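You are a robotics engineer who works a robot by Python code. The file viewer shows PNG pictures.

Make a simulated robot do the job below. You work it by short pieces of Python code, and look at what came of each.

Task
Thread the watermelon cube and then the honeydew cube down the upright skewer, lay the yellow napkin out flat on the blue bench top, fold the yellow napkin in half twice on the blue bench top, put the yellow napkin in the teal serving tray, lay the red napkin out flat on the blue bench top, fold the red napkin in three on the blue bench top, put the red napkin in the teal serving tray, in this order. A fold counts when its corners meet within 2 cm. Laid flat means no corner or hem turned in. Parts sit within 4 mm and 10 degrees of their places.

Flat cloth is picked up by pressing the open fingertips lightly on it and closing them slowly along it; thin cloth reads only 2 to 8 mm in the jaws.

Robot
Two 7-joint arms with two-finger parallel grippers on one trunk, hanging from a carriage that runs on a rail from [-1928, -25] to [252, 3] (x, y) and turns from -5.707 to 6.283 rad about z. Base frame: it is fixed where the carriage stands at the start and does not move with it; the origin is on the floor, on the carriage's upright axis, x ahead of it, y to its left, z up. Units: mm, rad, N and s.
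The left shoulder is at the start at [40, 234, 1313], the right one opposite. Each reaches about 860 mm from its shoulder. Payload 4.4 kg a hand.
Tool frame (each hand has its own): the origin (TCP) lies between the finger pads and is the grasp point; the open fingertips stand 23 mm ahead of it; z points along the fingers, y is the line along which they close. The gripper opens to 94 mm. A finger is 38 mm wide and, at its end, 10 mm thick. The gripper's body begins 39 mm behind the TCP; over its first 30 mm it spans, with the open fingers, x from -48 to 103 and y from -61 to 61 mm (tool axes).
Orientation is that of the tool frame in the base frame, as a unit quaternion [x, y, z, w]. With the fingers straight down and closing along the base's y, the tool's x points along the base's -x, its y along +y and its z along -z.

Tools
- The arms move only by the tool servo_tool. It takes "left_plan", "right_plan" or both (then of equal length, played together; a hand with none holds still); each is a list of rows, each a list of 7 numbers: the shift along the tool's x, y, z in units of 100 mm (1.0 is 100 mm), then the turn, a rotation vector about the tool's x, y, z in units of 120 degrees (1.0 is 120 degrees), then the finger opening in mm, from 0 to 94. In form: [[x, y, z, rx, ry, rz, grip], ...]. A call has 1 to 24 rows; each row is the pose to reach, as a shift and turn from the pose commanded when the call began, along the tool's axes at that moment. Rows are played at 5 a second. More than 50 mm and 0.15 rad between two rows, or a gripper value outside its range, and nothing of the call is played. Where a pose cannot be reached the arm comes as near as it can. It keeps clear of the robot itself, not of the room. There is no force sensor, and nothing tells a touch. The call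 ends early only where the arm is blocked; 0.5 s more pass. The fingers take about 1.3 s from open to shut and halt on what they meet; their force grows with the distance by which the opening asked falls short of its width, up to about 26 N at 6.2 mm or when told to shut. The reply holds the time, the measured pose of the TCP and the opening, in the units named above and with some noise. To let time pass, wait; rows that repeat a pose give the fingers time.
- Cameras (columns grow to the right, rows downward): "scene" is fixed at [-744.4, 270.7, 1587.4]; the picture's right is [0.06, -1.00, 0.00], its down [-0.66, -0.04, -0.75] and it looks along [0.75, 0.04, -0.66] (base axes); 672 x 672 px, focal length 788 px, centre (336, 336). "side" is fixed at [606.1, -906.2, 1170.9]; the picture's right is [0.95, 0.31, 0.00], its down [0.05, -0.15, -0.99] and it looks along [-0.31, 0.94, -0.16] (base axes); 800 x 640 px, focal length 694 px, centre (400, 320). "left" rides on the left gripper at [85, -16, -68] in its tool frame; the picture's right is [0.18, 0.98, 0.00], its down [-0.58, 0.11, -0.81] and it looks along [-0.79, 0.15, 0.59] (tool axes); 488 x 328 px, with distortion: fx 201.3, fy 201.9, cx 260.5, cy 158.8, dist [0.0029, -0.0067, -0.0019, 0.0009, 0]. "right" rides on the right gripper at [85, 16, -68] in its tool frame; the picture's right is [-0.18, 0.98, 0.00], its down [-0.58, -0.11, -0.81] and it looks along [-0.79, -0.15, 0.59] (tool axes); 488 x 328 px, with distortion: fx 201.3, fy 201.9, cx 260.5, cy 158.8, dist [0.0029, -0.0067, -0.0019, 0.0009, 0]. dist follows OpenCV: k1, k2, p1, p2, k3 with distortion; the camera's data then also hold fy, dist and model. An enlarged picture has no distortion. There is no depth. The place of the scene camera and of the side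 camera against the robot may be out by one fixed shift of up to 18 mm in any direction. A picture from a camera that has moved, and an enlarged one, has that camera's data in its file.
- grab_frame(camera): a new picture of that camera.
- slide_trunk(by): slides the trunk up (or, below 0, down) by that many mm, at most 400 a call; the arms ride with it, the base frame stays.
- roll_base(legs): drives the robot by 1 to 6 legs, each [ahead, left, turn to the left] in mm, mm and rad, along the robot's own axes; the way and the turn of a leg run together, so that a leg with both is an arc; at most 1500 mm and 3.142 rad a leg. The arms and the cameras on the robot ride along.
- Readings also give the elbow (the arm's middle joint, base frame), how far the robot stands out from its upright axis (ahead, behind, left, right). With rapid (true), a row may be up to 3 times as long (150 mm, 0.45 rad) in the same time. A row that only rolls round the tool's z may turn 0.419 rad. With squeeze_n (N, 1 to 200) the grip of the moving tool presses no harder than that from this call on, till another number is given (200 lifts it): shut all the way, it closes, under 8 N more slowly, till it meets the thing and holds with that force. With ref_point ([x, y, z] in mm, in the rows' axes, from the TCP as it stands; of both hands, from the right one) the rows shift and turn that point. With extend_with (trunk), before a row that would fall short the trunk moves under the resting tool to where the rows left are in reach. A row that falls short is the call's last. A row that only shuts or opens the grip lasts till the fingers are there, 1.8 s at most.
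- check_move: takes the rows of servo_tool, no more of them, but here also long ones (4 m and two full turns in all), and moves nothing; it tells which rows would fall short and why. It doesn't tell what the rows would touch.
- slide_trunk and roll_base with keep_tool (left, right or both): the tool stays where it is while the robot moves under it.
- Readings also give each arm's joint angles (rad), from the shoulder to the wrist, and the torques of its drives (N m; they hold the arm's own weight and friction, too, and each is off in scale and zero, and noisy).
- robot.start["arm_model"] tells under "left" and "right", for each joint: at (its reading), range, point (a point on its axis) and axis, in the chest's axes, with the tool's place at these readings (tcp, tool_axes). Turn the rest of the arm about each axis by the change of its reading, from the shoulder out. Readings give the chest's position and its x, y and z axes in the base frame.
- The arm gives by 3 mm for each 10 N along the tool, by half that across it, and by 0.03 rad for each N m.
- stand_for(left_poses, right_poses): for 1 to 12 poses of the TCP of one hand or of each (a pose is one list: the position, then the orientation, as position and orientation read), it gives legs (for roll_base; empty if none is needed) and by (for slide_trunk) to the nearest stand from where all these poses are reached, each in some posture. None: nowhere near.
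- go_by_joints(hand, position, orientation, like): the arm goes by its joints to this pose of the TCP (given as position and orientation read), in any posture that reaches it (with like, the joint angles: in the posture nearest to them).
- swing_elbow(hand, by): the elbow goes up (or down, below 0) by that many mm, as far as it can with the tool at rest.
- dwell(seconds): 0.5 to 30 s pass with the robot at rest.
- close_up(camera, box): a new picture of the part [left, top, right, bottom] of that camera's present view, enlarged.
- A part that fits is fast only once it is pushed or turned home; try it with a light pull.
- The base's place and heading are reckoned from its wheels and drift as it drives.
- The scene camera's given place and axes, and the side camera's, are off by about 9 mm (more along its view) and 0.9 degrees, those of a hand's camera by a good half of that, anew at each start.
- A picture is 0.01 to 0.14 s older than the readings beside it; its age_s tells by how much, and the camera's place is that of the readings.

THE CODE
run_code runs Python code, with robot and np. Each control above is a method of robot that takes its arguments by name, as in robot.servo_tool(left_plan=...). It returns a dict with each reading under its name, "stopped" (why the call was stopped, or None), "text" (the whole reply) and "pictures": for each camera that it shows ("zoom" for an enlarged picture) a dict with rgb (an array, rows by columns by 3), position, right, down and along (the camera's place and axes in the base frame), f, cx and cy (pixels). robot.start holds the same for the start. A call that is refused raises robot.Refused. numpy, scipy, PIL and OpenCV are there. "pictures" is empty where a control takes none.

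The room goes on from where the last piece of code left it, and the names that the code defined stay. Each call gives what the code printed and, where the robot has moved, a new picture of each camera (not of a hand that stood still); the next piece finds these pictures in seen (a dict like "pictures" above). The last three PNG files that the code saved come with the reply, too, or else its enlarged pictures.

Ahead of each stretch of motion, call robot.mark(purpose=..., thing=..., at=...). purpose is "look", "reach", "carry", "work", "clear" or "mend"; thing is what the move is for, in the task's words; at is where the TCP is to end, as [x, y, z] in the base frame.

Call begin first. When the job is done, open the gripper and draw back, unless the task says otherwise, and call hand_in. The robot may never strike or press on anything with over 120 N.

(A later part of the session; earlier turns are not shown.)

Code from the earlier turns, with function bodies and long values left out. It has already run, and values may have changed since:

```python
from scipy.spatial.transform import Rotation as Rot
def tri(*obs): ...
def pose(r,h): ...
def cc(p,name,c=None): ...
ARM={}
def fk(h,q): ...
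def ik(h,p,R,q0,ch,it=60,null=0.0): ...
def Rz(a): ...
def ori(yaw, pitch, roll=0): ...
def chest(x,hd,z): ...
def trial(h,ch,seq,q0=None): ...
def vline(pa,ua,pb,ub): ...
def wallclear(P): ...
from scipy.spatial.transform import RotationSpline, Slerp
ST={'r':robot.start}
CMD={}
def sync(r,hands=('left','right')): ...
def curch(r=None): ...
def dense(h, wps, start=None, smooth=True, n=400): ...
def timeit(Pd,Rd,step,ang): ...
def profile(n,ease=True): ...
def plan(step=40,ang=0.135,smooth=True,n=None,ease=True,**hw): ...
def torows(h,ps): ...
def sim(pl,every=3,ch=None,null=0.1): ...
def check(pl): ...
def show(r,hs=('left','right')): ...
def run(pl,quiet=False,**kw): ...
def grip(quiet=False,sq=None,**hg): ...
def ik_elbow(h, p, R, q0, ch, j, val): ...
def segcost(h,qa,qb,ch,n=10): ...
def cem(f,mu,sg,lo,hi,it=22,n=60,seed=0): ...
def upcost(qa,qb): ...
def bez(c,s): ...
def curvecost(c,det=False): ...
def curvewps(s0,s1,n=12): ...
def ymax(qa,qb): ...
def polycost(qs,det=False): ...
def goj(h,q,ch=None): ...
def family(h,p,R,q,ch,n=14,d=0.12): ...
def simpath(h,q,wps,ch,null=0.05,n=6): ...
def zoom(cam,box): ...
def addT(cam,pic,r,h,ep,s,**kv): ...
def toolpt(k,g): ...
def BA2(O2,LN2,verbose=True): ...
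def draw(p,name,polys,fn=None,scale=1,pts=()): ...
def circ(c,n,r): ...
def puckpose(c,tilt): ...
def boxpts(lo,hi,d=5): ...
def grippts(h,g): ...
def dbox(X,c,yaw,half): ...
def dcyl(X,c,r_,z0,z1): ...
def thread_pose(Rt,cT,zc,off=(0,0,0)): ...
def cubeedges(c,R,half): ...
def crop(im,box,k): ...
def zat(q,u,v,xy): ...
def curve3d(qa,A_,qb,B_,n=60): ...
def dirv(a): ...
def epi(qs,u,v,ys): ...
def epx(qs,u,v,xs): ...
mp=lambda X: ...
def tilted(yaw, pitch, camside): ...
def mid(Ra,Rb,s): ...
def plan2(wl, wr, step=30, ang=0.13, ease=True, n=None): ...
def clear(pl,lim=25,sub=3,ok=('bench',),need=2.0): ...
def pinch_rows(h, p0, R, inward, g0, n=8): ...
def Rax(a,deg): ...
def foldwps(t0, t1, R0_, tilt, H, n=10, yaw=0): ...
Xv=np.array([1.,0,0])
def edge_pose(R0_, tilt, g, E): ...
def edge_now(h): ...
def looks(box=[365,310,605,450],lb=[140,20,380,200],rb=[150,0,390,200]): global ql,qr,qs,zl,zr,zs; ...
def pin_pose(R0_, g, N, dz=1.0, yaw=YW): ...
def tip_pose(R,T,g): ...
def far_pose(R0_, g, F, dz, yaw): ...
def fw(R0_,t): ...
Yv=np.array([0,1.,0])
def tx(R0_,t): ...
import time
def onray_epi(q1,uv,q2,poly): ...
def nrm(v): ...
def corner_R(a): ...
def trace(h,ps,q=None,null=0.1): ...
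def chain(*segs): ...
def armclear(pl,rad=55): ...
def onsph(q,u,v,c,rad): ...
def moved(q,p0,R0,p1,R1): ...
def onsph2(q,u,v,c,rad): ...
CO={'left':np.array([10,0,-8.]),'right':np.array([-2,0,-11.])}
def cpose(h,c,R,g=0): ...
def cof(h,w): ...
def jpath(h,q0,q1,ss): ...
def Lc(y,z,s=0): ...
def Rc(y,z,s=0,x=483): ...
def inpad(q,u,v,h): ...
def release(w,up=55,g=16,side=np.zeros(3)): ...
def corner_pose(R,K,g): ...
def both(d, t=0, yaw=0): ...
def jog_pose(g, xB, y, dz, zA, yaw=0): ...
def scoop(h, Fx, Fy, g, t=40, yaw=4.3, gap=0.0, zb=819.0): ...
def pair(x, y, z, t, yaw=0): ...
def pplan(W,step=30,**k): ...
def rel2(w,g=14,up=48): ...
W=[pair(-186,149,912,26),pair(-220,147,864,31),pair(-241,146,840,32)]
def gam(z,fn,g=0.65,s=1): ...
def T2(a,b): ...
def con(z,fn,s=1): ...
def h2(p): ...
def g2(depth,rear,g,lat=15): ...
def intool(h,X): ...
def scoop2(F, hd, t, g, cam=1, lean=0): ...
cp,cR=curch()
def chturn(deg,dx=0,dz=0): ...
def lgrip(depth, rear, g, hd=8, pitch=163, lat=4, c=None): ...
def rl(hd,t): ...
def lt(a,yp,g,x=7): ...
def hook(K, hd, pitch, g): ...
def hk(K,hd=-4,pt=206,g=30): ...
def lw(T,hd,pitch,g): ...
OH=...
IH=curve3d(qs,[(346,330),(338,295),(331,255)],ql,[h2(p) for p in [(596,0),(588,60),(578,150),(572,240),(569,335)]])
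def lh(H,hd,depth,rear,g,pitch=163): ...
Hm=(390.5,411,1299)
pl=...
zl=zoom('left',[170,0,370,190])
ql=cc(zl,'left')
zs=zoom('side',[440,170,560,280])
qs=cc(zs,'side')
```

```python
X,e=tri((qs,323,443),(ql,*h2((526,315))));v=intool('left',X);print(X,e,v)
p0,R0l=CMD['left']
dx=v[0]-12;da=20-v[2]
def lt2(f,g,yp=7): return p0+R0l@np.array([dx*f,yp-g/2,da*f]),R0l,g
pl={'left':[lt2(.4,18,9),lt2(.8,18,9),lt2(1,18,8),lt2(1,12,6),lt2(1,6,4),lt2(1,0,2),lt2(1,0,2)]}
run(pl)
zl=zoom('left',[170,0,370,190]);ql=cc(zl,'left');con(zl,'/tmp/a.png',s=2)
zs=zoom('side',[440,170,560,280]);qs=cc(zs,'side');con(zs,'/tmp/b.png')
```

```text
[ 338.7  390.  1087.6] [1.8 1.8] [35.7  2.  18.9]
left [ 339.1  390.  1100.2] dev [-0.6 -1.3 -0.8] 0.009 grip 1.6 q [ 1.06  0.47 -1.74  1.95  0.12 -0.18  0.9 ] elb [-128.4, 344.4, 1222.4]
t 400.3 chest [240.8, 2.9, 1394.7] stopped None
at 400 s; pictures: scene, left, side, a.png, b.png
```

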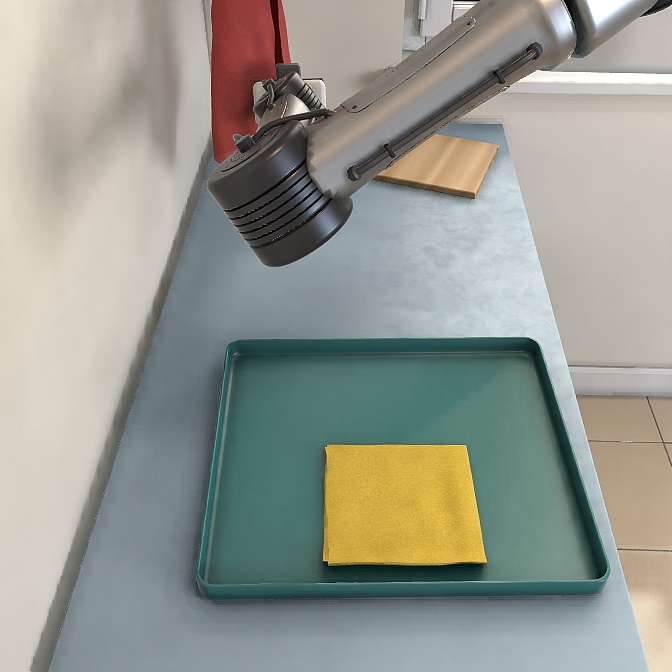

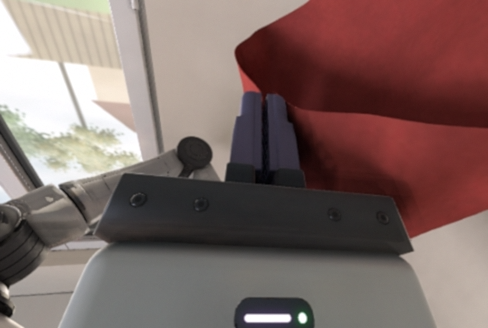

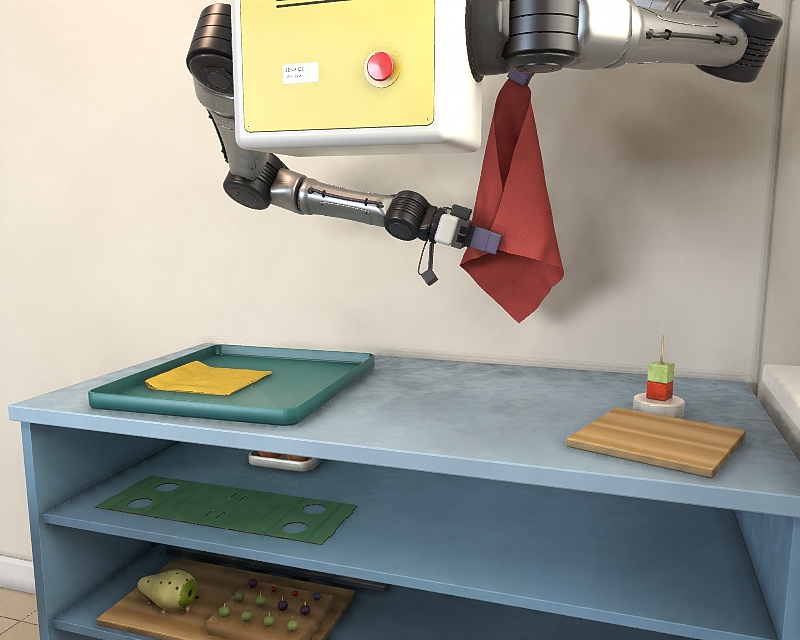

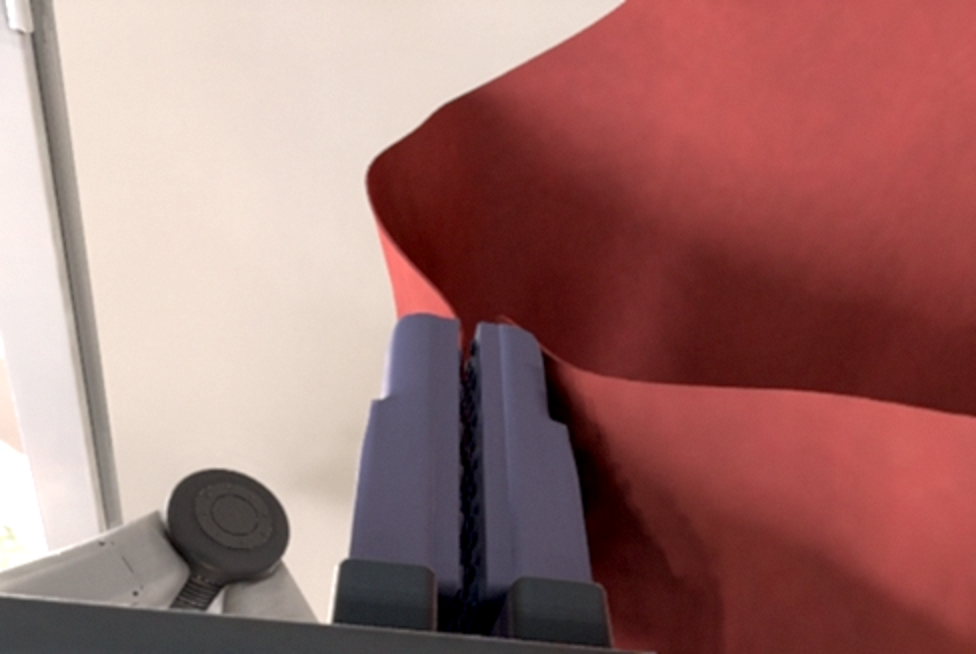

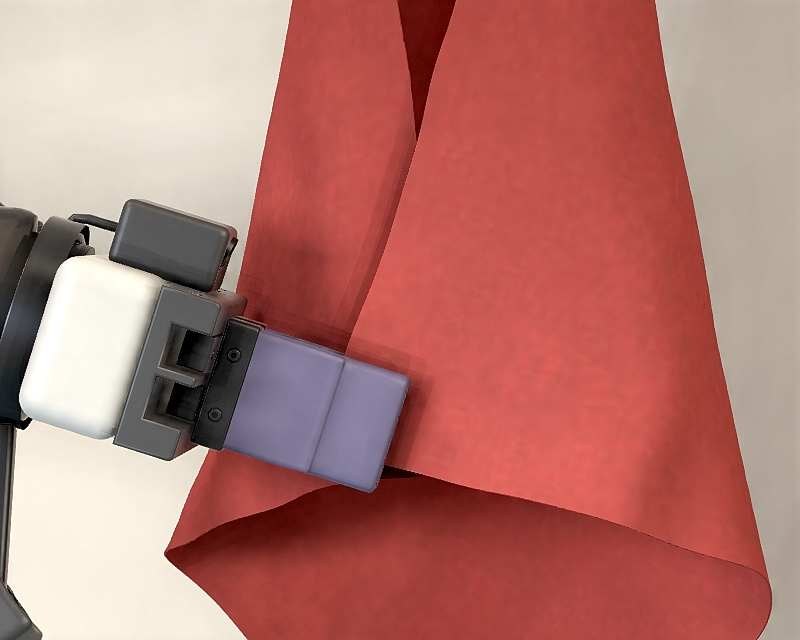

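```python
CO['left']=np.array([12.,0,2]);CO['right']=np.array([-12.5,0,8])
print(cof('left'),cof('right'),np.linalg.norm(cof('left')-cof('right')))
def tl(hd,t,lean=0): return Rz(hd)@Rax(Xv,lean)@Rax(Yv,-t)@ori(90,90)     # fingers head hd, t from upright, camera to the left of the heading
def inw(R,deg): return R@Rax(Yv,deg)                                         # turn in the pad plane
cp,cR=curch();b0=np.array([243.3,1.6,0])
def chv(dx,dth,dz): return (b0+Rz(dth)@(cp-b0)+[dx,dx*.0128,dz],Rz(dth)@cR)
def layW(yn,xl=148,W_=340,hdR=128):
    out=[]
    for h_,y_,t in ((372,yn+395,0),(345,yn+365,5),(300,yn+280,14),(200,yn+180,26),(100,yn+85,37),(24,yn+8,45)):
        f=t/45
        RL=Rax(Xv,t)@ori(180,108-10*f)
        RR=Slerp([0,1],Rot.from_matrix([ori(-165,68),tl(hdR,45)]))(f).as_matrix()
        out.append((cpose('left',[xl,y_,820+h_],RL),cpose('right',[xl+W_,y_,820+h_],RR)))
    return out
W=layW(150);print(np.round(W[-1][0][1][:,2],2),np.round(W[-1][1][1][:,2],2))
def spread(w):
    return dict(left=[cpose('left',[290,380,1110],ori(186,150)),cpose('left',[215,440,1150],ori(182,128)),w[0]],
                right=[cpose('right',[400,445,1385],ori(-65,112)),cpose('right',[440,450,1320],ori(-115,95)),w[1]])
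def evalstand(dx,dth,dz,W,null=0.15):
    pl=chain(lambda:plan2(*spread(W[0]).values(),step=38),lambda:plan2([w[0] for w in W[1:]],[w[1] for w in W[1:]],step=38))
    ch=chv(dx,dth,dz);res=[]
    for h in pl:
        q=np.array(ST['r'][h+'_joint angles'])
        for s in np.linspace(0,1,6)[1:]: q=ik(h,*CMD[h],q,chv(dx*s,dth*s,dz*s),it=14,null=null)[0]
        mm,ee,ex=9,0,0;k=None
        for p,R,g in pl[h]:
            q,e,mg,el=ik(h,p,R,q,ch,it=12,null=null);ee=max(ee,e);ex=max(ex,el[0])
            if mg<mm: mm=mg;k=int(np.argmin(np.minimum(q-ARM[h]['rg'][:,0],ARM[h]['rg'][:,1]-q)))+1
        res.append((round(mm,2),k,round(ee),round(ex),np.round(q,1).tolist()))
    return res
for v in [(0,0,170),(-60,0,100),(-90,0,100),(-70,-15,80),(-70,-20,120),(-50,-25,150),(-100,-20,100)]:
    print(v,*evalstand(*v,W),sep='\n   ')
```

```text
Traceback (most recent call last):
  File "code252", line 2, in <module>
    print(cof('left'),cof('right'),np.linalg.norm(cof('left')-cof('right')))
          ~~~^^^^^^^^
TypeError: cof() missing 1 required positional argument: 'w'
at 400 s; pictures: none, as the robot has not moved
```

```python
def corner(h): return CMD[h][0]+CMD[h][1]@CO[h]
print(corner('left'),corner('right'),np.linalg.norm(corner('left')-corner('right')))
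def tl(hd,t,lean=0): return Rz(hd)@Rax(Xv,lean)@Rax(Yv,-t)@ori(90,90)     # fingers head hd, t from upright, camera to the left of the heading
cp,cR=curch();b0=np.array([243.3,1.6,0])
def chv(dx,dth,dz): return (b0+Rz(dth)@(cp-b0)+[dx,dx*.0128,dz],Rz(dth)@cR)
def layW(yn,xl=148,W_=340,hdR=128):
    out=[]
    for h_,y_,t in ((372,yn+385,0),(345,yn+360,5),(300,yn+280,14),(200,yn+180,26),(100,yn+85,37),(24,yn+8,45)):
        f=t/45
        RL=Rax(Xv,t)@ori(180,108-10*f)
        RR=Slerp([0,1],Rot.from_matrix([ori(-165,68),tl(hdR,45)]))(f).as_matrix()
        out.append((cpose('left',[xl,y_,820+h_],RL),cpose('right',[xl+W_,y_,820+h_],RR)))
    return out
W=layW(140);print(np.round(W[-1][0][1][:,2],2),np.round(W[-1][1][1][:,2],2))
def spread(w):
    return dict(left=[cpose('left',[290,380,1110],ori(186,150)),cpose('left',[215,440,1150],ori(182,128)),w[0]],
                right=[cpose('right',[400,445,1385],ori(-65,112)),cpose('right',[440,450,1320],ori(-115,95)),w[1]])
def evalstand(dx,dth,dz,W,null=0.15):
    pl=chain(lambda:plan2(*spread(W[0]).values(),step=38),lambda:plan2([w[0] for w in W[1:]],[w[1] for w in W[1:]],step=38))
    ch=chv(dx,dth,dz);res=[]
    for h in pl:
        q=np.array(ST['r'][h+'_joint angles'])
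        for s in np.linspace(0,1,6)[1:]: q=ik(h,*CMD[h],q,chv(dx*s,dth*s,dz*s),it=14,null=null)[0]
        mm,ee,ex=9,0,0;k=None
        for p,R,g in pl[h]:
            q,e,mg,el=ik(h,p,R,q,ch,it=12,null=null);ee=max(ee,e);ex=max(ex,el[0])
            if mg<mm: mm=mg;k=int(np.argmin(np.minimum(q-ARM[h]['rg'][:,0],ARM[h]['rg'][:,1]-q)))+1
        res.append((round(float(mm),2),k,round(ee),round(ex),np.round(q,1).tolist()))
    return res
for v in [(0,0,170),(-60,0,100),(-90,0,100),(-70,-15,80),(-70,-20,120),(-50,-25,150),(-100,-20,100)]:
    print(v,*evalstand(*v,W),sep='\n   ')
```

```text
[ 338.1  391.1 1089. ] [ 371.1  453.1 1416.3] 334.8123767399358
[ 0.1  0.7 -0.7] [-0.4  0.6 -0.7]
(0, 0, 170)
   (0.0, 3, 298, 50, [0.2, 0.3, -2.1, 1.2, -0.7, -1.2, 0.8])
   (0.19, 4, 0, 781, [-0.5, 0.4, -0.5, 1.2, -0.5, 0.2, 2.1])
(-60, 0, 100)
   (0.0, 3, 245, 55, [0.4, 0.2, -2.2, 1.4, -0.5, -1.5, 0.7])
   (0.19, 4, 0, 762, [-0.6, 0.7, -0.4, 1.5, -0.6, 0.1, 2.4])
(-90, 0, 100)
   (0.0, 3, 226, 60, [0.4, 0.1, -2.3, 1.4, -0.4, -1.5, 0.8])
   (0.2, 4, 0, 739, [-0.6, 0.7, -0.4, 1.5, -0.5, 0.2, 2.3])
(-70, -15, 80)
   (0.28, 4, 0, 0, [0.2, 0.3, -2.0, 1.5, -0.6, -1.6, 0.7])
   (0.41, 4, 0, 744, [-0.2, 0.9, -1.0, 1.6, -0.0, 0.0, 2.0])
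(-70, -20, 120)
   (0.32, 4, 0, 0, [0.1, 0.3, -1.9, 1.3, -0.6, -1.5, 0.8])
   (0.47, 4, 0, 722, [0.1, 0.8, -1.3, 1.4, 0.4, 0.1, 1.6])
(-50, -25, 150)
   (0.32, 4, 0, 0, [0.1, 0.3, -1.8, 1.2, -0.7, -1.4, 0.9])
   (0.51, 6, 0, 713, [0.2, 0.7, -1.5, 1.3, 0.6, 0.2, 1.5])
(-100, -20, 100)
   (0.32, 4, 0, 0, [0.2, 0.2, -1.9, 1.4, -0.6, -1.6, 0.8])
   (0.48, 6, 0, 706, [0.1, 0.9, -1.4, 1.5, 0.5, 0.1, 1.6])
at 400 s; pictures: none, as the robot has not moved
```

```python
W=layW(130)
sp=plan2(*spread(W[0]).values(),step=38,ang=0.135)
print(len(sp['left']));clear(sp);armclear(sp,rad=72)
print(np.round([np.linalg.norm(a[0]+a[1]@CO['left']-b[0]-b[1]@CO['right']) for a,b in zip(sp['left'],sp['right'])]))
sim(sp,every=3)
QS={h:trace(h,sp[h])[3][-1] for h in sp}
def evalstand2(dx,dth,dz,W,null=0.15):
    pl=chain(lambda:sp,lambda:plan2([w[0] for w in W[1:]],[w[1] for w in W[1:]],step=38));n0=len(sp['left'])
    ch=chv(dx,dth,dz);res=[]
    for h in pl:
        q=QS[h].copy();mm,ee,ex=9,0,0;k=None
        for s in np.linspace(0,1,8)[1:]: q=ik(h,*sp[h][-1][:2],q,chv(dx*s,dth*s,dz*s),it=14,null=null)[0]
        for p,R,g in pl[h][n0-1:]:
            q,e,mg,el=ik(h,p,R,q,ch,it=12,null=null);ee=max(ee,e);ex=max(ex,el[0])
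            if mg<mm: mm=mg;k=int(np.argmin(np.minimum(q-ARM[h]['rg'][:,0],ARM[h]['rg'][:,1]-q)))+1
        res.append((round(float(mm),2),k,round(ee),round(ex),np.round(q,1).tolist()))
    return res
for v in [(-80,-15,0),(-100,-15,0),(-60,-20,0),(-90,-10,60),(-70,-15,80),(-80,0,110)]:
    print(v,*evalstand2(*v,W),sep='\n   ')
```

```text
23
left clearances {}
right clearances {'wally': (20.1, 23)}
left margin 0.0 err 104.7 dq 0.25 end [ 2.16  0.28 -2.56  1.81 -0.66  0.52  2.29] forearm {'wally': (9, 22)}
right margin 0.29 err 0.0 dq 0.14 end [ 1.55  0.93 -1.65  1.77  1.87 -1.27  2.08] forearm {'wallx': (27, 22), 'wally': (2, 22)}
[333. 328. 323. 317. 312. 307. 303. 298. 293. 288. 284. 282. 281. 282. 284. 286. 291. 297. 304. 313. 324. 335. 340.]
left 23 rows
  2 [ 323.4  382.8 1107.9] e0.0 m0.49 [ 1.18  0.49 -1.83  2.03  0.21 -0.25  0.9 ] [-140.7  361.6 1256.1]
  5 [ 301.2  380.5 1118.1] e0.0 m0.42 [ 1.33  0.51 -1.94  2.09  0.34 -0.29  0.89] [-148.9  374.6 1303.7]
  8 [ 275.1  388.7 1131. ] e0.0 m0.39 [ 1.56  0.5  -2.1   2.13  0.53 -0.27  0.84] [-146.3  387.5 1375.1]
  11 [ 244.9  417.4 1147. ] e0.0 m0.21 [ 1.86  0.4  -2.36  2.09  0.77 -0.11  0.79] [-115.6  390.8 1475.9]
  14 [ 216.8  446.7 1162.6] e46.5 m0.00 [ 2.12  0.2  -2.57  2.02  0.79  0.12  0.93] [ -49.3  375.2 1564.9]
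  15 [ 208.2  455.6 1167.5] e80.2 m0.00 [ 2.16  0.17 -2.57  2.01  0.64  0.16  1.1 ] [ -37.6  368.7 1580.1]
  16 [ 199.8  464.7 1172.5] e98.8 m0.00 [ 2.19  0.16 -2.57  1.99  0.44  0.2   1.3 ] [ -32.4  363.6 1589.8]
  17 [ 191.5  474.  1177.3] e104.7 m0.00 [ 2.21  0.16 -2.57  1.96  0.22  0.23  1.52] [ -32.3  360.4 1595.1]
  18 [ 183.4  483.5 1182.2] e97.1 m0.00 [ 2.21  0.17 -2.57  1.93 -0.03  0.28  1.76] [ -37.3  359.2 1596. ]
  19 [ 175.5  493.2 1187.1] e74.0 m0.00 [ 2.2   0.2  -2.57  1.89 -0.28  0.34  1.98] [ -47.9  360.  1592. ]
  20 [ 167.8  503.  1191.9] e38.7 m0.00 [ 2.18  0.24 -2.57  1.86 -0.49  0.42  2.16] [ -61.7  362.  1584.4]
  21 [ 161.8  511.  1195.7] e10.1 m0.00 [ 2.17  0.26 -2.57  1.83 -0.61  0.49  2.26] [ -71.7  363.4 1578.1]
  22 [ 158.8  515.  1197.6] e0.0 m0.00 [ 2.16  0.28 -2.56  1.81 -0.66  0.52  2.29] [ -76.   363.9 1575.2]
right 23 rows
  2 [ 393.   438.6 1407.7] e0.0 m0.36 [ 1.66  0.86 -1.17  2.16  1.71 -1.49  0.43] [ 741.8  303.4 1431.8]
  5 [ 403.1  432.2 1392.7] e0.0 m0.29 [ 1.75  0.86 -1.3   2.22  1.62 -1.55  0.84] [ 741.2  300.5 1451.6]
  8 [ 413.7  432.4 1373.9] e0.0 m0.30 [ 1.82  0.84 -1.42  2.21  1.63 -1.6   1.19] [ 736.2  302.2 1465.2]
  11 [ 424.8  435.  1349.4] e0.0 m0.35 [ 1.85  0.83 -1.54  2.17  1.68 -1.62  1.5 ] [ 732.7  304.1 1470.9]
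  14 [ 437.9  440.  1318.7] e0.0 m0.40 [ 1.84  0.84 -1.63  2.11  1.74 -1.59  1.77] [ 736.3  302.3 1464.8]
  17 [ 453.6  460.9 1277.6] e0.0 m0.50 [ 1.75  0.9  -1.67  2.01  1.79 -1.46  1.93] [ 750.9  293.  1437.2]
  20 [ 471.8  496.4 1226.7] e0.0 m0.66 [ 1.62  0.92 -1.67  1.85  1.85 -1.33  2.05] [ 757.8  288.8 1402.7]
  22 [ 479.7  512.8 1204.1] e0.0 m0.73 [ 1.55  0.93 -1.65  1.77  1.87 -1.27  2.08] [ 758.   288.6 1386.7]
(-80, -15, 0)
   (0.0, 3, 549, 0, [0.0, 0.5, -1.7, 2.2, -2.9, 1.6, 3.0])
   (0.33, 4, 0, 756, [-0.3, 1.1, -0.9, 1.9, -0.3, -0.1, 2.3])
(-100, -15, 0)
   (0.0, 3, 283, 88, [0.6, 0.0, -2.5, 1.8, -0.1, -1.9, 1.1])
   (0.35, 4, 0, 739, [-0.3, 1.1, -0.9, 1.9, -0.2, -0.0, 2.2])
(-60, -20, 0)
   (0.0, 3, 587, 0, [-0.2, 0.6, -1.5, 2.3, -2.9, 1.5, 3.0])
   (0.35, 4, 0, 764, [-0.0, 1.1, -1.2, 1.9, -0.1, -0.1, 2.2])
(-90, -10, 60)
   (0.0, 3, 274, 69, [0.5, 0.1, -2.3, 1.6, -0.3, -1.7, 0.9])
   (0.43, 4, 0, 743, [-0.4, 0.9, -0.7, 1.7, -0.3, 0.1, 2.2])
(-70, -15, 80)
   (0.0, 3, 570, 0, [-0.3, 0.4, -1.2, 2.0, -2.9, 1.2, 3.0])
   (0.51, 4, 0, 747, [-0.2, 0.9, -1.0, 1.6, -0.1, 0.0, 2.0])
(-80, 0, 110)
   (0.0, 3, 266, 73, [0.4, 0.1, -2.2, 1.4, -0.5, -1.5, 0.8])
   (0.33, 7, 0, 746, [-0.7, 0.6, -0.4, 1.5, -0.6, 0.2, 2.3])
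at 400 s; pictures: none, as the robot has not moved
```

```python
W=layW(110,hdR=126)
def spread(w):
    return dict(left=[cpose('left',[295,375,1088],ori(190,132)),cpose('left',[220,425,1125],ori(186,110)),w[0]],
                right=[cpose('right',[400,440,1375],ori(-65,112)),cpose('right',[442,445,1300],ori(-115,95)),w[1]])
sp=plan2(*spread(W[0]).values(),step=38,ang=0.135)
print(len(sp['left']));clear(sp);armclear(sp,rad=72)
print(np.round([np.linalg.norm(a[0]+a[1]@CO['left']-b[0]-b[1]@CO['right']) for a,b in zip(sp['left'],sp['right'])]))
sim({'left':sp['left']},every=2);check(sp)
QS={h:trace(h,sp[h])[3][-1] for h in sp}
for v in [(-80,-15,0),(-100,-15,0),(-90,-8,0),(-90,-10,60),(-70,-15,80),(-80,0,110)]:
    print(v,*evalstand2(*v,W),sep='\n   ')
```

```text
23
left clearances {}
right clearances {}
left margin 0.37 err 0.0 dq 0.13 end [ 1.7   0.62 -1.86  1.89  1.72 -1.04 -0.36] forearm {'wally': (29, 22)}
right margin 0.26 err 0.0 dq 0.14 end [ 1.54  0.96 -1.64  1.85  1.85 -1.27  2.12] forearm {'wallx': (18, 22), 'wally': (22, 22)}
[334. 331. 327. 323. 319. 315. 312. 308. 302. 296. 291. 287. 284. 283. 284. 286. 290. 296. 303. 313. 324. 334. 340.]
left 23 rows
  1 [ 332.7  383.3 1099. ] e0.0 m0.50 [ 1.18  0.45 -1.84  2.01  0.22 -0.31  0.92] [-127.8  366.8 1255. ]
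  3 [ 321.7  378.  1097.8] e0.0 m0.45 [ 1.33  0.42 -1.96  2.06  0.38 -0.42  0.91] [-117.1  386.7 1299.6]
  5 [ 308.6  376.4 1097.5] e0.0 m0.42 [ 1.46  0.38 -2.05  2.09  0.57 -0.51  0.87] [-102.2  400.7 1342.6]
  7 [ 293.5  378.3 1098.8] e0.0 m0.41 [ 1.56  0.35 -2.11  2.1   0.76 -0.55  0.79] [ -92.9  406.8 1376.2]
  9 [ 274.4  389.7 1105.9] e0.0 m0.41 [ 1.66  0.34 -2.16  2.09  0.97 -0.54  0.65] [ -90.6  407.5 1411. ]
  11 [ 253.4  406.7 1117.1] e0.0 m0.37 [ 1.75  0.34 -2.2   2.06  1.22 -0.56  0.44] [ -91.6  404.5 1442. ]
  13 [ 233.1  424.  1129.4] e0.0 m0.39 [ 1.79  0.37 -2.17  2.03  1.44 -0.66  0.22] [-100.9  400.  1454.1]
  15 [ 214.4  439.7 1142.2] e0.0 m0.46 [ 1.77  0.44 -2.11  2.01  1.52 -0.75  0.05] [-126.2  392.5 1446.6]
  17 [ 196.1  456.4 1157.8] e0.0 m0.53 [ 1.74  0.51 -2.03  1.98  1.6  -0.83 -0.09] [-149.4  383.8 1439.2]
  19 [ 178.2  474.2 1175.7] e0.0 m0.57 [ 1.73  0.57 -1.96  1.94  1.66 -0.92 -0.22] [-167.5  375.5 1434.1]
  21 [ 162.3  491.1 1193.5] e0.0 m0.62 [ 1.71  0.61 -1.89  1.9   1.71 -1.01 -0.33] [-180.   369.  1430.4]
  22 [ 158.8  495.  1197.6] e0.0 m0.63 [ 1.7   0.62 -1.86  1.89  1.72 -1.04 -0.36] [-182.9  367.7 1427.3]
every row is in reach
(-80, -15, 0)
   (0.07, 4, 0, 0, [0.3, 0.3, -2.1, 1.8, -0.5, -1.9, 0.7])
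   (0.28, 4, 0, 758, [-0.4, 1.1, -0.8, 1.9, -0.5, -0.1, 2.5])
(-100, -15, 0)
   (0.1, 6, 0, 0, [0.4, 0.2, -2.2, 1.8, -0.4, -1.9, 0.7])
   (0.31, 4, 0, 742, [-0.4, 1.1, -0.8, 1.9, -0.4, -0.0, 2.4])
(-90, -8, 0)
   (0.16, 4, 0, 0, [0.4, 0.2, -2.2, 1.8, -0.5, -1.8, 0.6])
   (0.0, 7, 0, 757, [-0.7, 1.0, -0.5, 1.9, -1.0, -0.0, 2.9])
(-90, -10, 60)
   (0.26, 4, 0, 0, [0.2, 0.2, -2.0, 1.6, -0.6, -1.6, 0.6])
   (0.39, 4, 0, 746, [-0.5, 0.9, -0.6, 1.7, -0.5, 0.1, 2.4])
(-70, -15, 80)
   (0.22, 4, 0, 0, [0.1, 0.3, -1.9, 1.5, -0.7, -1.6, 0.7])
   (0.45, 4, 0, 751, [-0.3, 0.9, -0.8, 1.6, -0.2, 0.0, 2.1])
(-80, 0, 110)
   (0.45, 4, 0, 0, [0.2, 0.2, -2.0, 1.4, -0.7, -1.4, 0.6])
   (0.17, 7, 0, 750, [-0.7, 0.6, -0.3, 1.5, -0.8, 0.3, 2.4])
at 400 s; pictures: scene, side
```

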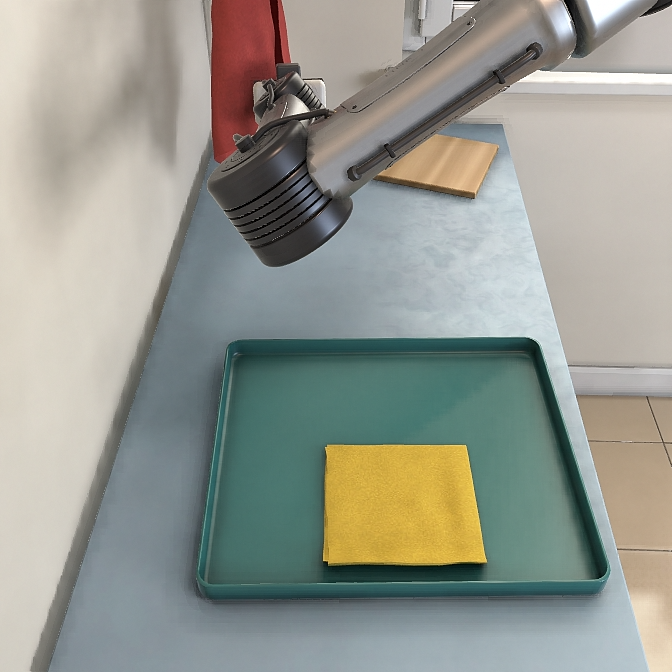

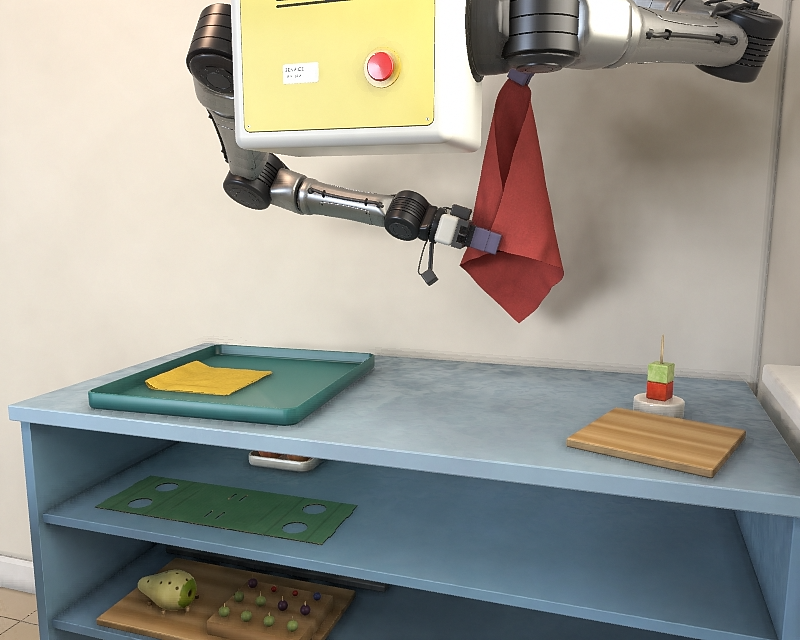

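```python
w0=(cpose('left',[150,492,1208],ori(180,108)),cpose('right',[483,492,1208],ori(-165,68)))
sp=plan2([cpose('left',[295,375,1098],ori(190,132)),cpose('left',[220,425,1148],ori(186,110)),w0[0]],
         [cpose('right',[400,440,1385],ori(-65,112)),cpose('right',[442,445,1320],ori(-115,95)),w0[1]],step=38,ang=0.135)
clear(sp);armclear(sp,rad=72)
robot.mark(purpose='work',thing='red napkin',at=list(map(float,w0[0][0])))
run(sp)
time.sleep(2)
zs=zoom('side',[340,140,620,420]);qs=cc(zs,'side');gam(zs,'/tmp/a.png',g=.8)
```

```text
left clearances {}
right clearances {}
left margin 0.38 err 0.0 dq 0.14 end [ 1.73  0.62 -1.85  1.9   1.74 -1.05 -0.35] forearm {'wally': (32, 22)}
right margin 0.27 err 0.0 dq 0.14 end [ 1.58  0.96 -1.66  1.87  1.88 -1.28  2.14] forearm {'wallx': (18, 22), 'wally': (25, 22)}
left [ 160.1  492.1 1213.6] dev [-0.7  0.1 -0. ] 0.004 grip 1.6 q [ 1.93  0.54 -2.13  1.9   1.91 -0.84 -0.42] elb [-159.1, 367.0, 1499.1]
right [ 477.   490.  1218.2] dev [ 2.3  0.2 -1.9] 0.007 grip 2.2 q [ 1.36  0.96 -1.36  1.87  1.77 -1.41  2.18] elb [763.8, 275.3, 1350.7]
t 405.4 chest [240.9, 3.2, 1396.9] stopped None
at 407 s; pictures: scene, right, left, side, a.png
```

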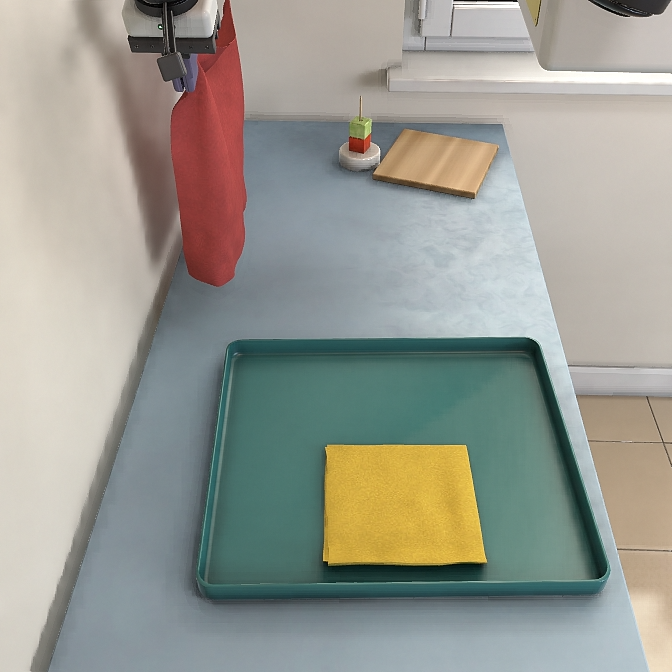

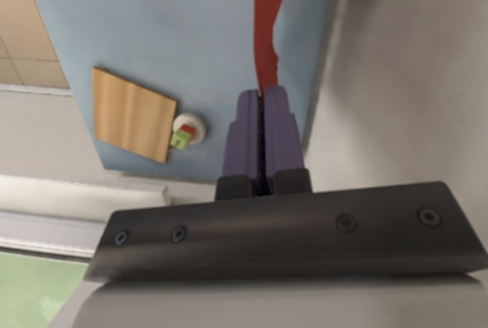

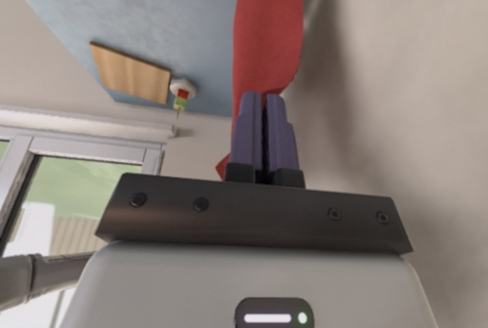

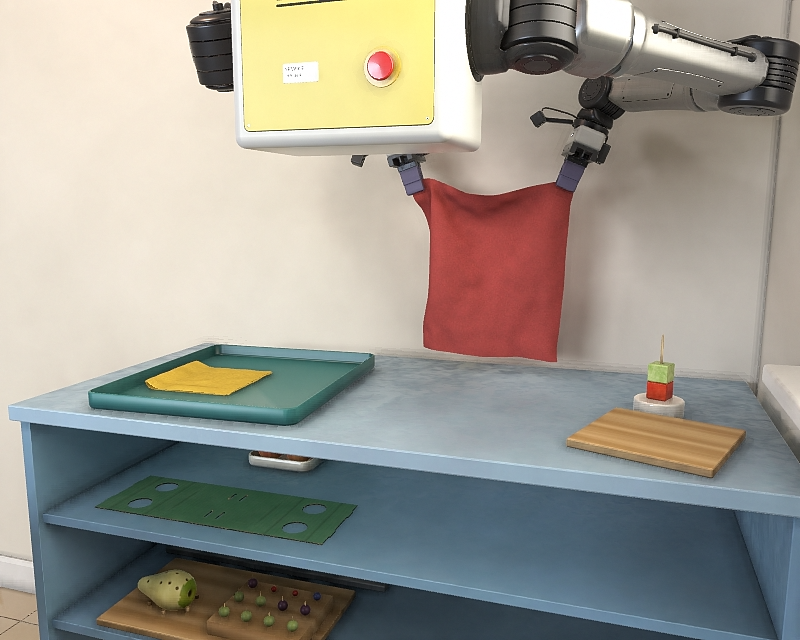

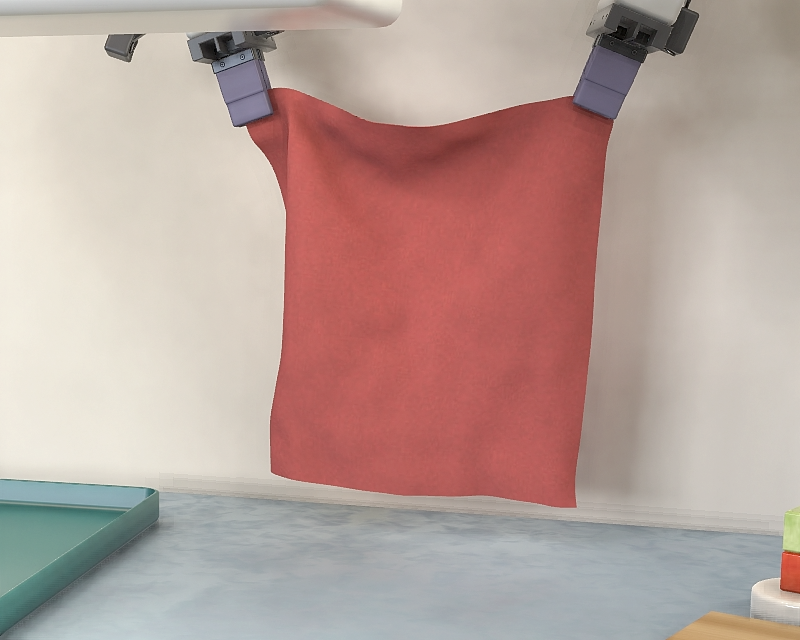

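```python
bef={h:pose(ST['r'],h) for h in CMD};cm=dict(CMD)
robot.mark(purpose='work',thing='red napkin',at=[150,120,850])
r=robot.roll_base(legs=[[-0.5,92,0],[0,0,-0.2]],keep_tool='both');print(r['text'])
r=robot.slide_trunk(by=60,keep_tool='both');print(r['text'])
sync(r)
for h in CMD: print(h,CMD[h][0]-bef[h][0],CMD[h][0]-cm[h][0])
P=[pose(r,h)[0]+pose(r,h)[1]@np.array([a,0,23]) for h in CMD for a in(-19,19)]
zs=zoom('side',[380,140,610,240]);qs=cc(zs,'side');draw(zs,'side',[],'/tmp/a.png',pts=P)
z=zoom('scene',[130,0,270,140]);draw(z,'scene',[],'/tmp/b.png',pts=P)
```

```text
time_s: 411.2
left_position: [156.9, 492.7, 1214.3]
left_orientation: [-0.001, 0.988, 0.001, 0.156]
left_grip_width: 1.6
left_joint angles: [2.007, 0.538, -2.217, 1.967, 1.841, -0.754, -0.148]
left_joint torques: [17.02, -2.44, 9.87, -0.24, 0.02, 0.32, -0.08]
left_elbow: [-176.4, 428.5, 1519.1]
right_position: [475.1, 492.1, 1218.8]
right_orientation: [-0.129, 0.973, -0.025, -0.187]
right_grip_width: 2.2
right_joint angles: [1.388, 0.791, -1.367, 1.593, 1.806, -1.527, 1.892]
right_joint torques: [20.8, 1.79, 9.92, 1.17, 0.4, 0.12, -0.09]
right_elbow: [682.7, 223.4, 1352.7]
trunk travel left (down, up): [-532.0, 238.0]
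robot x, y, heading: [151.2, -0.4, 1.368]
stands out: [633.0, 94.0, 484.0, 556.0]
chest position: [150.5, 1.9, 1395.7]
chest axes: [[0.2029, 0.9792, 0.0], [-0.9792, 0.2029, -0.0001], [-0.0001, 0.0, 1.0]]
time_s: 412.9
left_position: [156.9, 492.8, 1214.1]
left_orientation: [0.0, 0.988, 0.001, 0.156]
left_grip_width: 1.6
left_joint angles: [1.911, 0.499, -2.279, 1.939, 1.721, -0.658, -0.094]
left_joint torques: [18.19, -1.44, 9.45, 1.08, 0.18, 0.25, 0.04]
left_elbow: [-159.6, 444.5, 1548.7]
right_position: [474.9, 492.3, 1218.8]
right_orientation: [-0.129, 0.973, -0.025, -0.187]
right_grip_width: 2.2
right_joint angles: [1.299, 0.78, -1.396, 1.567, 1.747, -1.443, 1.845]
right_joint torques: [21.47, 2.93, 9.62, 1.63, 0.47, 0.01, 0.01]
right_elbow: [680.4, 218.8, 1383.4]
trunk travel left (down, up): [-592.0, 178.0]
robot x, y, heading: [151.2, -0.4, 1.368]
stands out: [633.0, 94.0, 472.0, 552.0]
chest position: [150.1, 1.1, 1454.9]
chest axes: [[0.2025, 0.9793, 0.0], [-0.9793, 0.2025, 0.0], [0.0, 0.0, 1.0]]
left [-3.2  0.7  0.5] [-3.9  0.8  0.5]
right [-2.1  2.3  0.6] [ 0.2  2.5 -1.3]
at 413 s; pictures: scene, side, a.png, b.png
```

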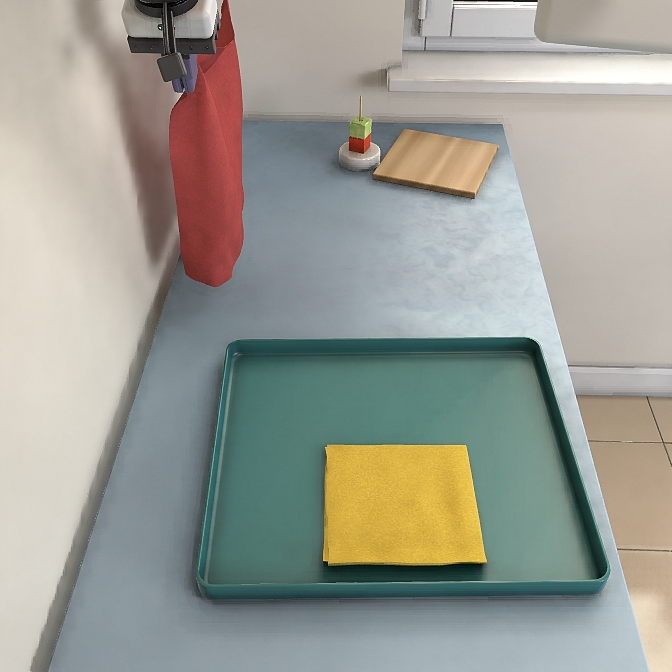

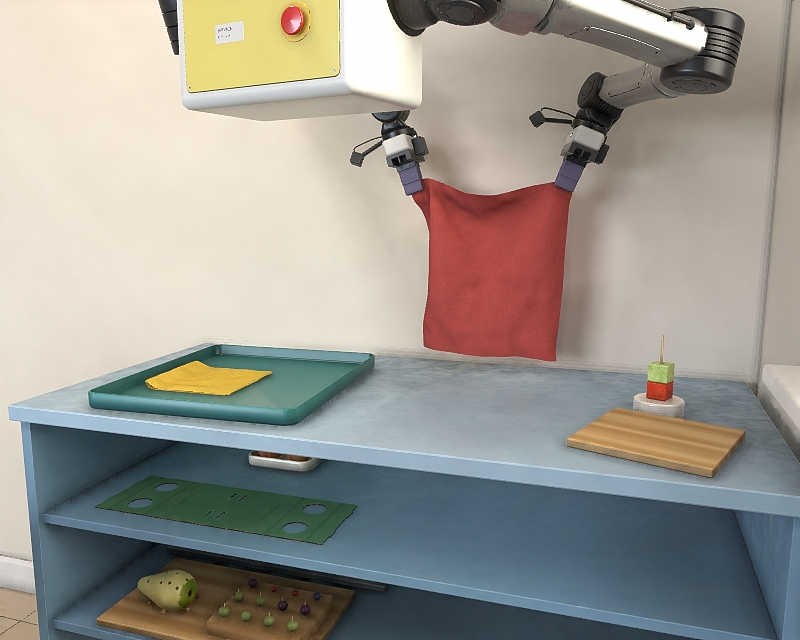

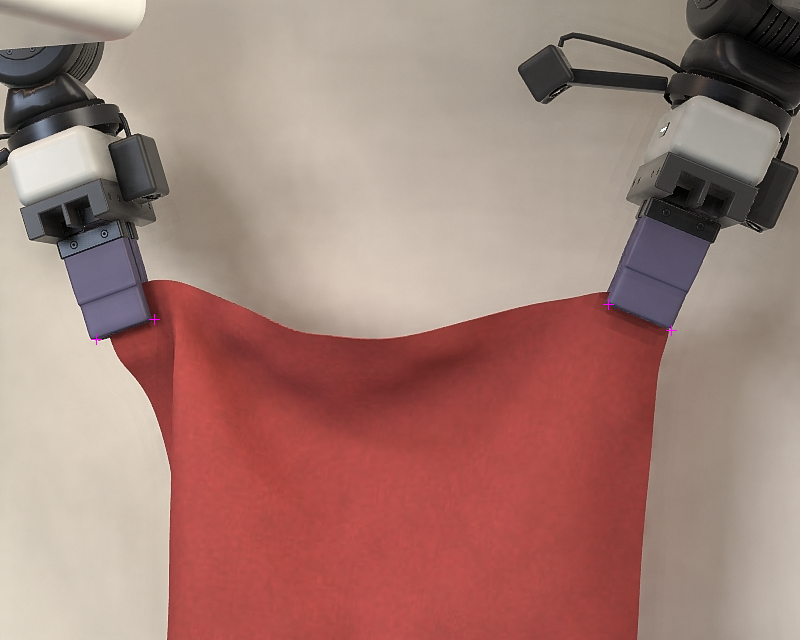

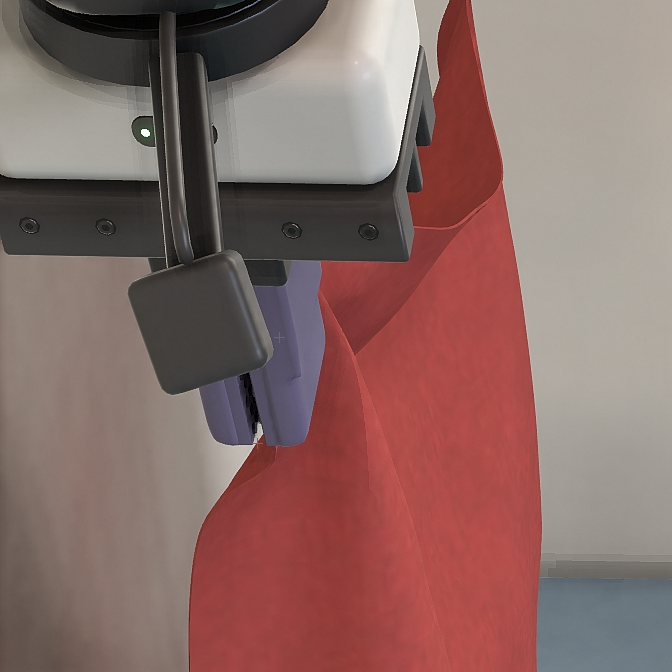

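```python
qc=cc(z,'scene')
TH=curve3d(qs,[(180,282),(240,305),(300,331),(380,338),(450,325),(530,303)],qc,[(300,270),(330,262),(380,236),(410,228),(445,226),(472,212),(495,192),(502,172),(495,135),(485,100),(478,50),(470,0)])
cl,cr=corner('left'),corner('right');print(cl,cr,np.linalg.norm(cl-cr))
for uv in [(150,281),(180,282),(240,305),(300,331),(380,338),(450,325),(530,303),(610,291)]: print(uv,np.round(epi(qs,*uv,[492])[0]),np.round(epi(qs,*uv,[455])[0]))
zs2=zoom('side',[410,300,570,380]);qs2=cc(zs2,'side');gam(zs2,'/tmp/a.png')
zc2=zoom('scene',[165,190,265,295]);qc2=cc(zc2,'scene');gam(zc2,'/tmp/b.png')
```

```text
(180, 282) [457.1 219.7] [ 210.6  450.3 1217.7] 0.0
(240, 305) [457.1 219.7] [ 244.7  456.8 1204.6] 0.0
(300, 331) [430.8 226.8] [ 277.1  470.4 1190.1] 0.0
(380, 338) [500.1 177.5] [ 326.3  459.1 1185.6] 0.2
(450, 325) [485.9 103.2] [ 364.3  468.2 1192.8] 0.2
(530, 303) [471.1   6.9] [ 407.5  477.9 1205.3] 0.0
[ 146.1  492.8 1208.5] [ 483.2  494.5 1206.7] 337.1549394390724
(150, 281) [ 180.  492. 1220.] [ 191.  455. 1219.]
(180, 282) [ 198.  492. 1219.] [ 209.  455. 1218.]
(240, 305) [ 235.  492. 1206.] [ 245.  455. 1205.]
(300, 331) [ 272.  492. 1190.] [ 281.  455. 1190.]
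(380, 338) [ 320.  492. 1186.] [ 327.  455. 1186.]
(450, 325) [ 360.  492. 1194.] [ 367.  455. 1193.]
(530, 303) [ 405.  492. 1206.] [ 411.  455. 1205.]
(610, 291) [ 450.  492. 1212.] [ 454.  455. 1211.]
at 413 s; pictures: a.png, b.png
```

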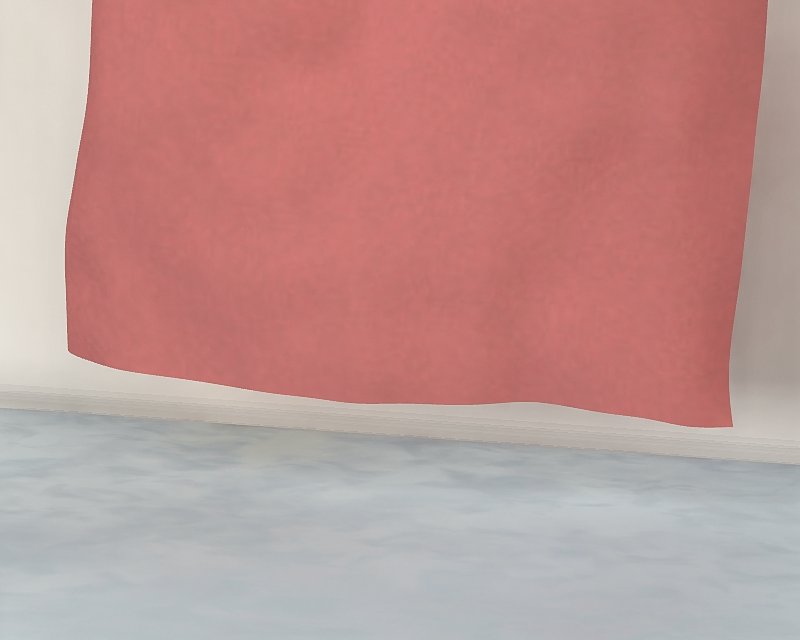

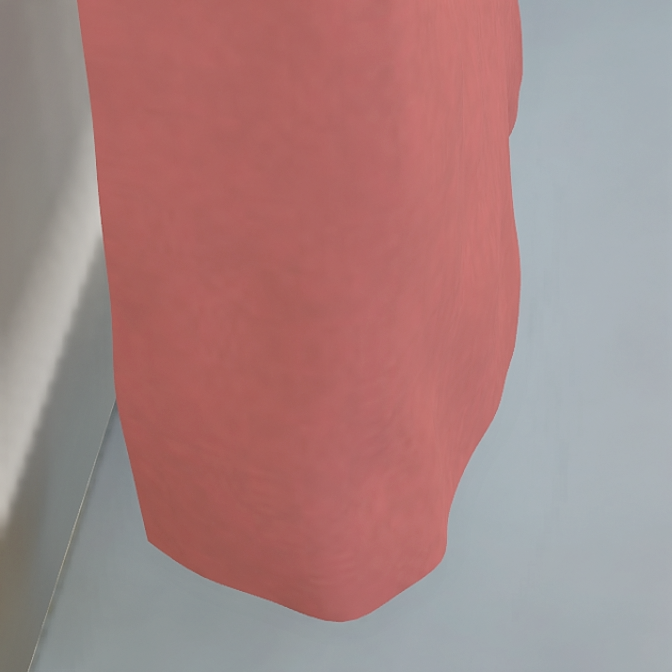

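```python
pl=plan2([cpose('left',[138,492,1206],ori(180,86))],[cpose('right',[488.5,492,1206],ori(-175,76))],step=12,ang=0.09)
clear(pl);armclear(pl,rad=72)
run(pl)
time.sleep(2)
zs=zoom('side',[340,140,620,420]);qs=cc(zs,'side');gam(zs,'/tmp/a.png',g=.8)
```

```text
left clearances {}
right clearances {}
left margin 0.33 err 0.0 dq 0.1 end [ 1.8   0.42 -2.12  1.84  1.66 -1.16 -0.02] forearm {'wally': (31, 0)}
right margin 0.57 err 0.0 dq 0.05 end [ 1.35  0.8  -1.47  1.64  1.62 -1.4   2.09] forearm {'wally': (24, 0)}
left [ 151.4  491.  1206.7] dev [ 1.3 -1.  -0.5] 0.005 grip 1.6 q [ 1.84  0.39 -2.18  1.85  1.7  -1.1  -0.02] elb [-118.6, 454.0, 1533.4]
right [ 476.4  491.7 1217. ] dev [-1.9  0.6  0.2] 0.005 grip 2.2 q [ 1.32  0.79 -1.44  1.64  1.61 -1.41  2.1 ] elb [682.8, 216.9, 1389.7]
t 414.9 chest [148.7, 1.5, 1456.1] stopped None
at 416 s; pictures: scene, right, left, side, a.png
```

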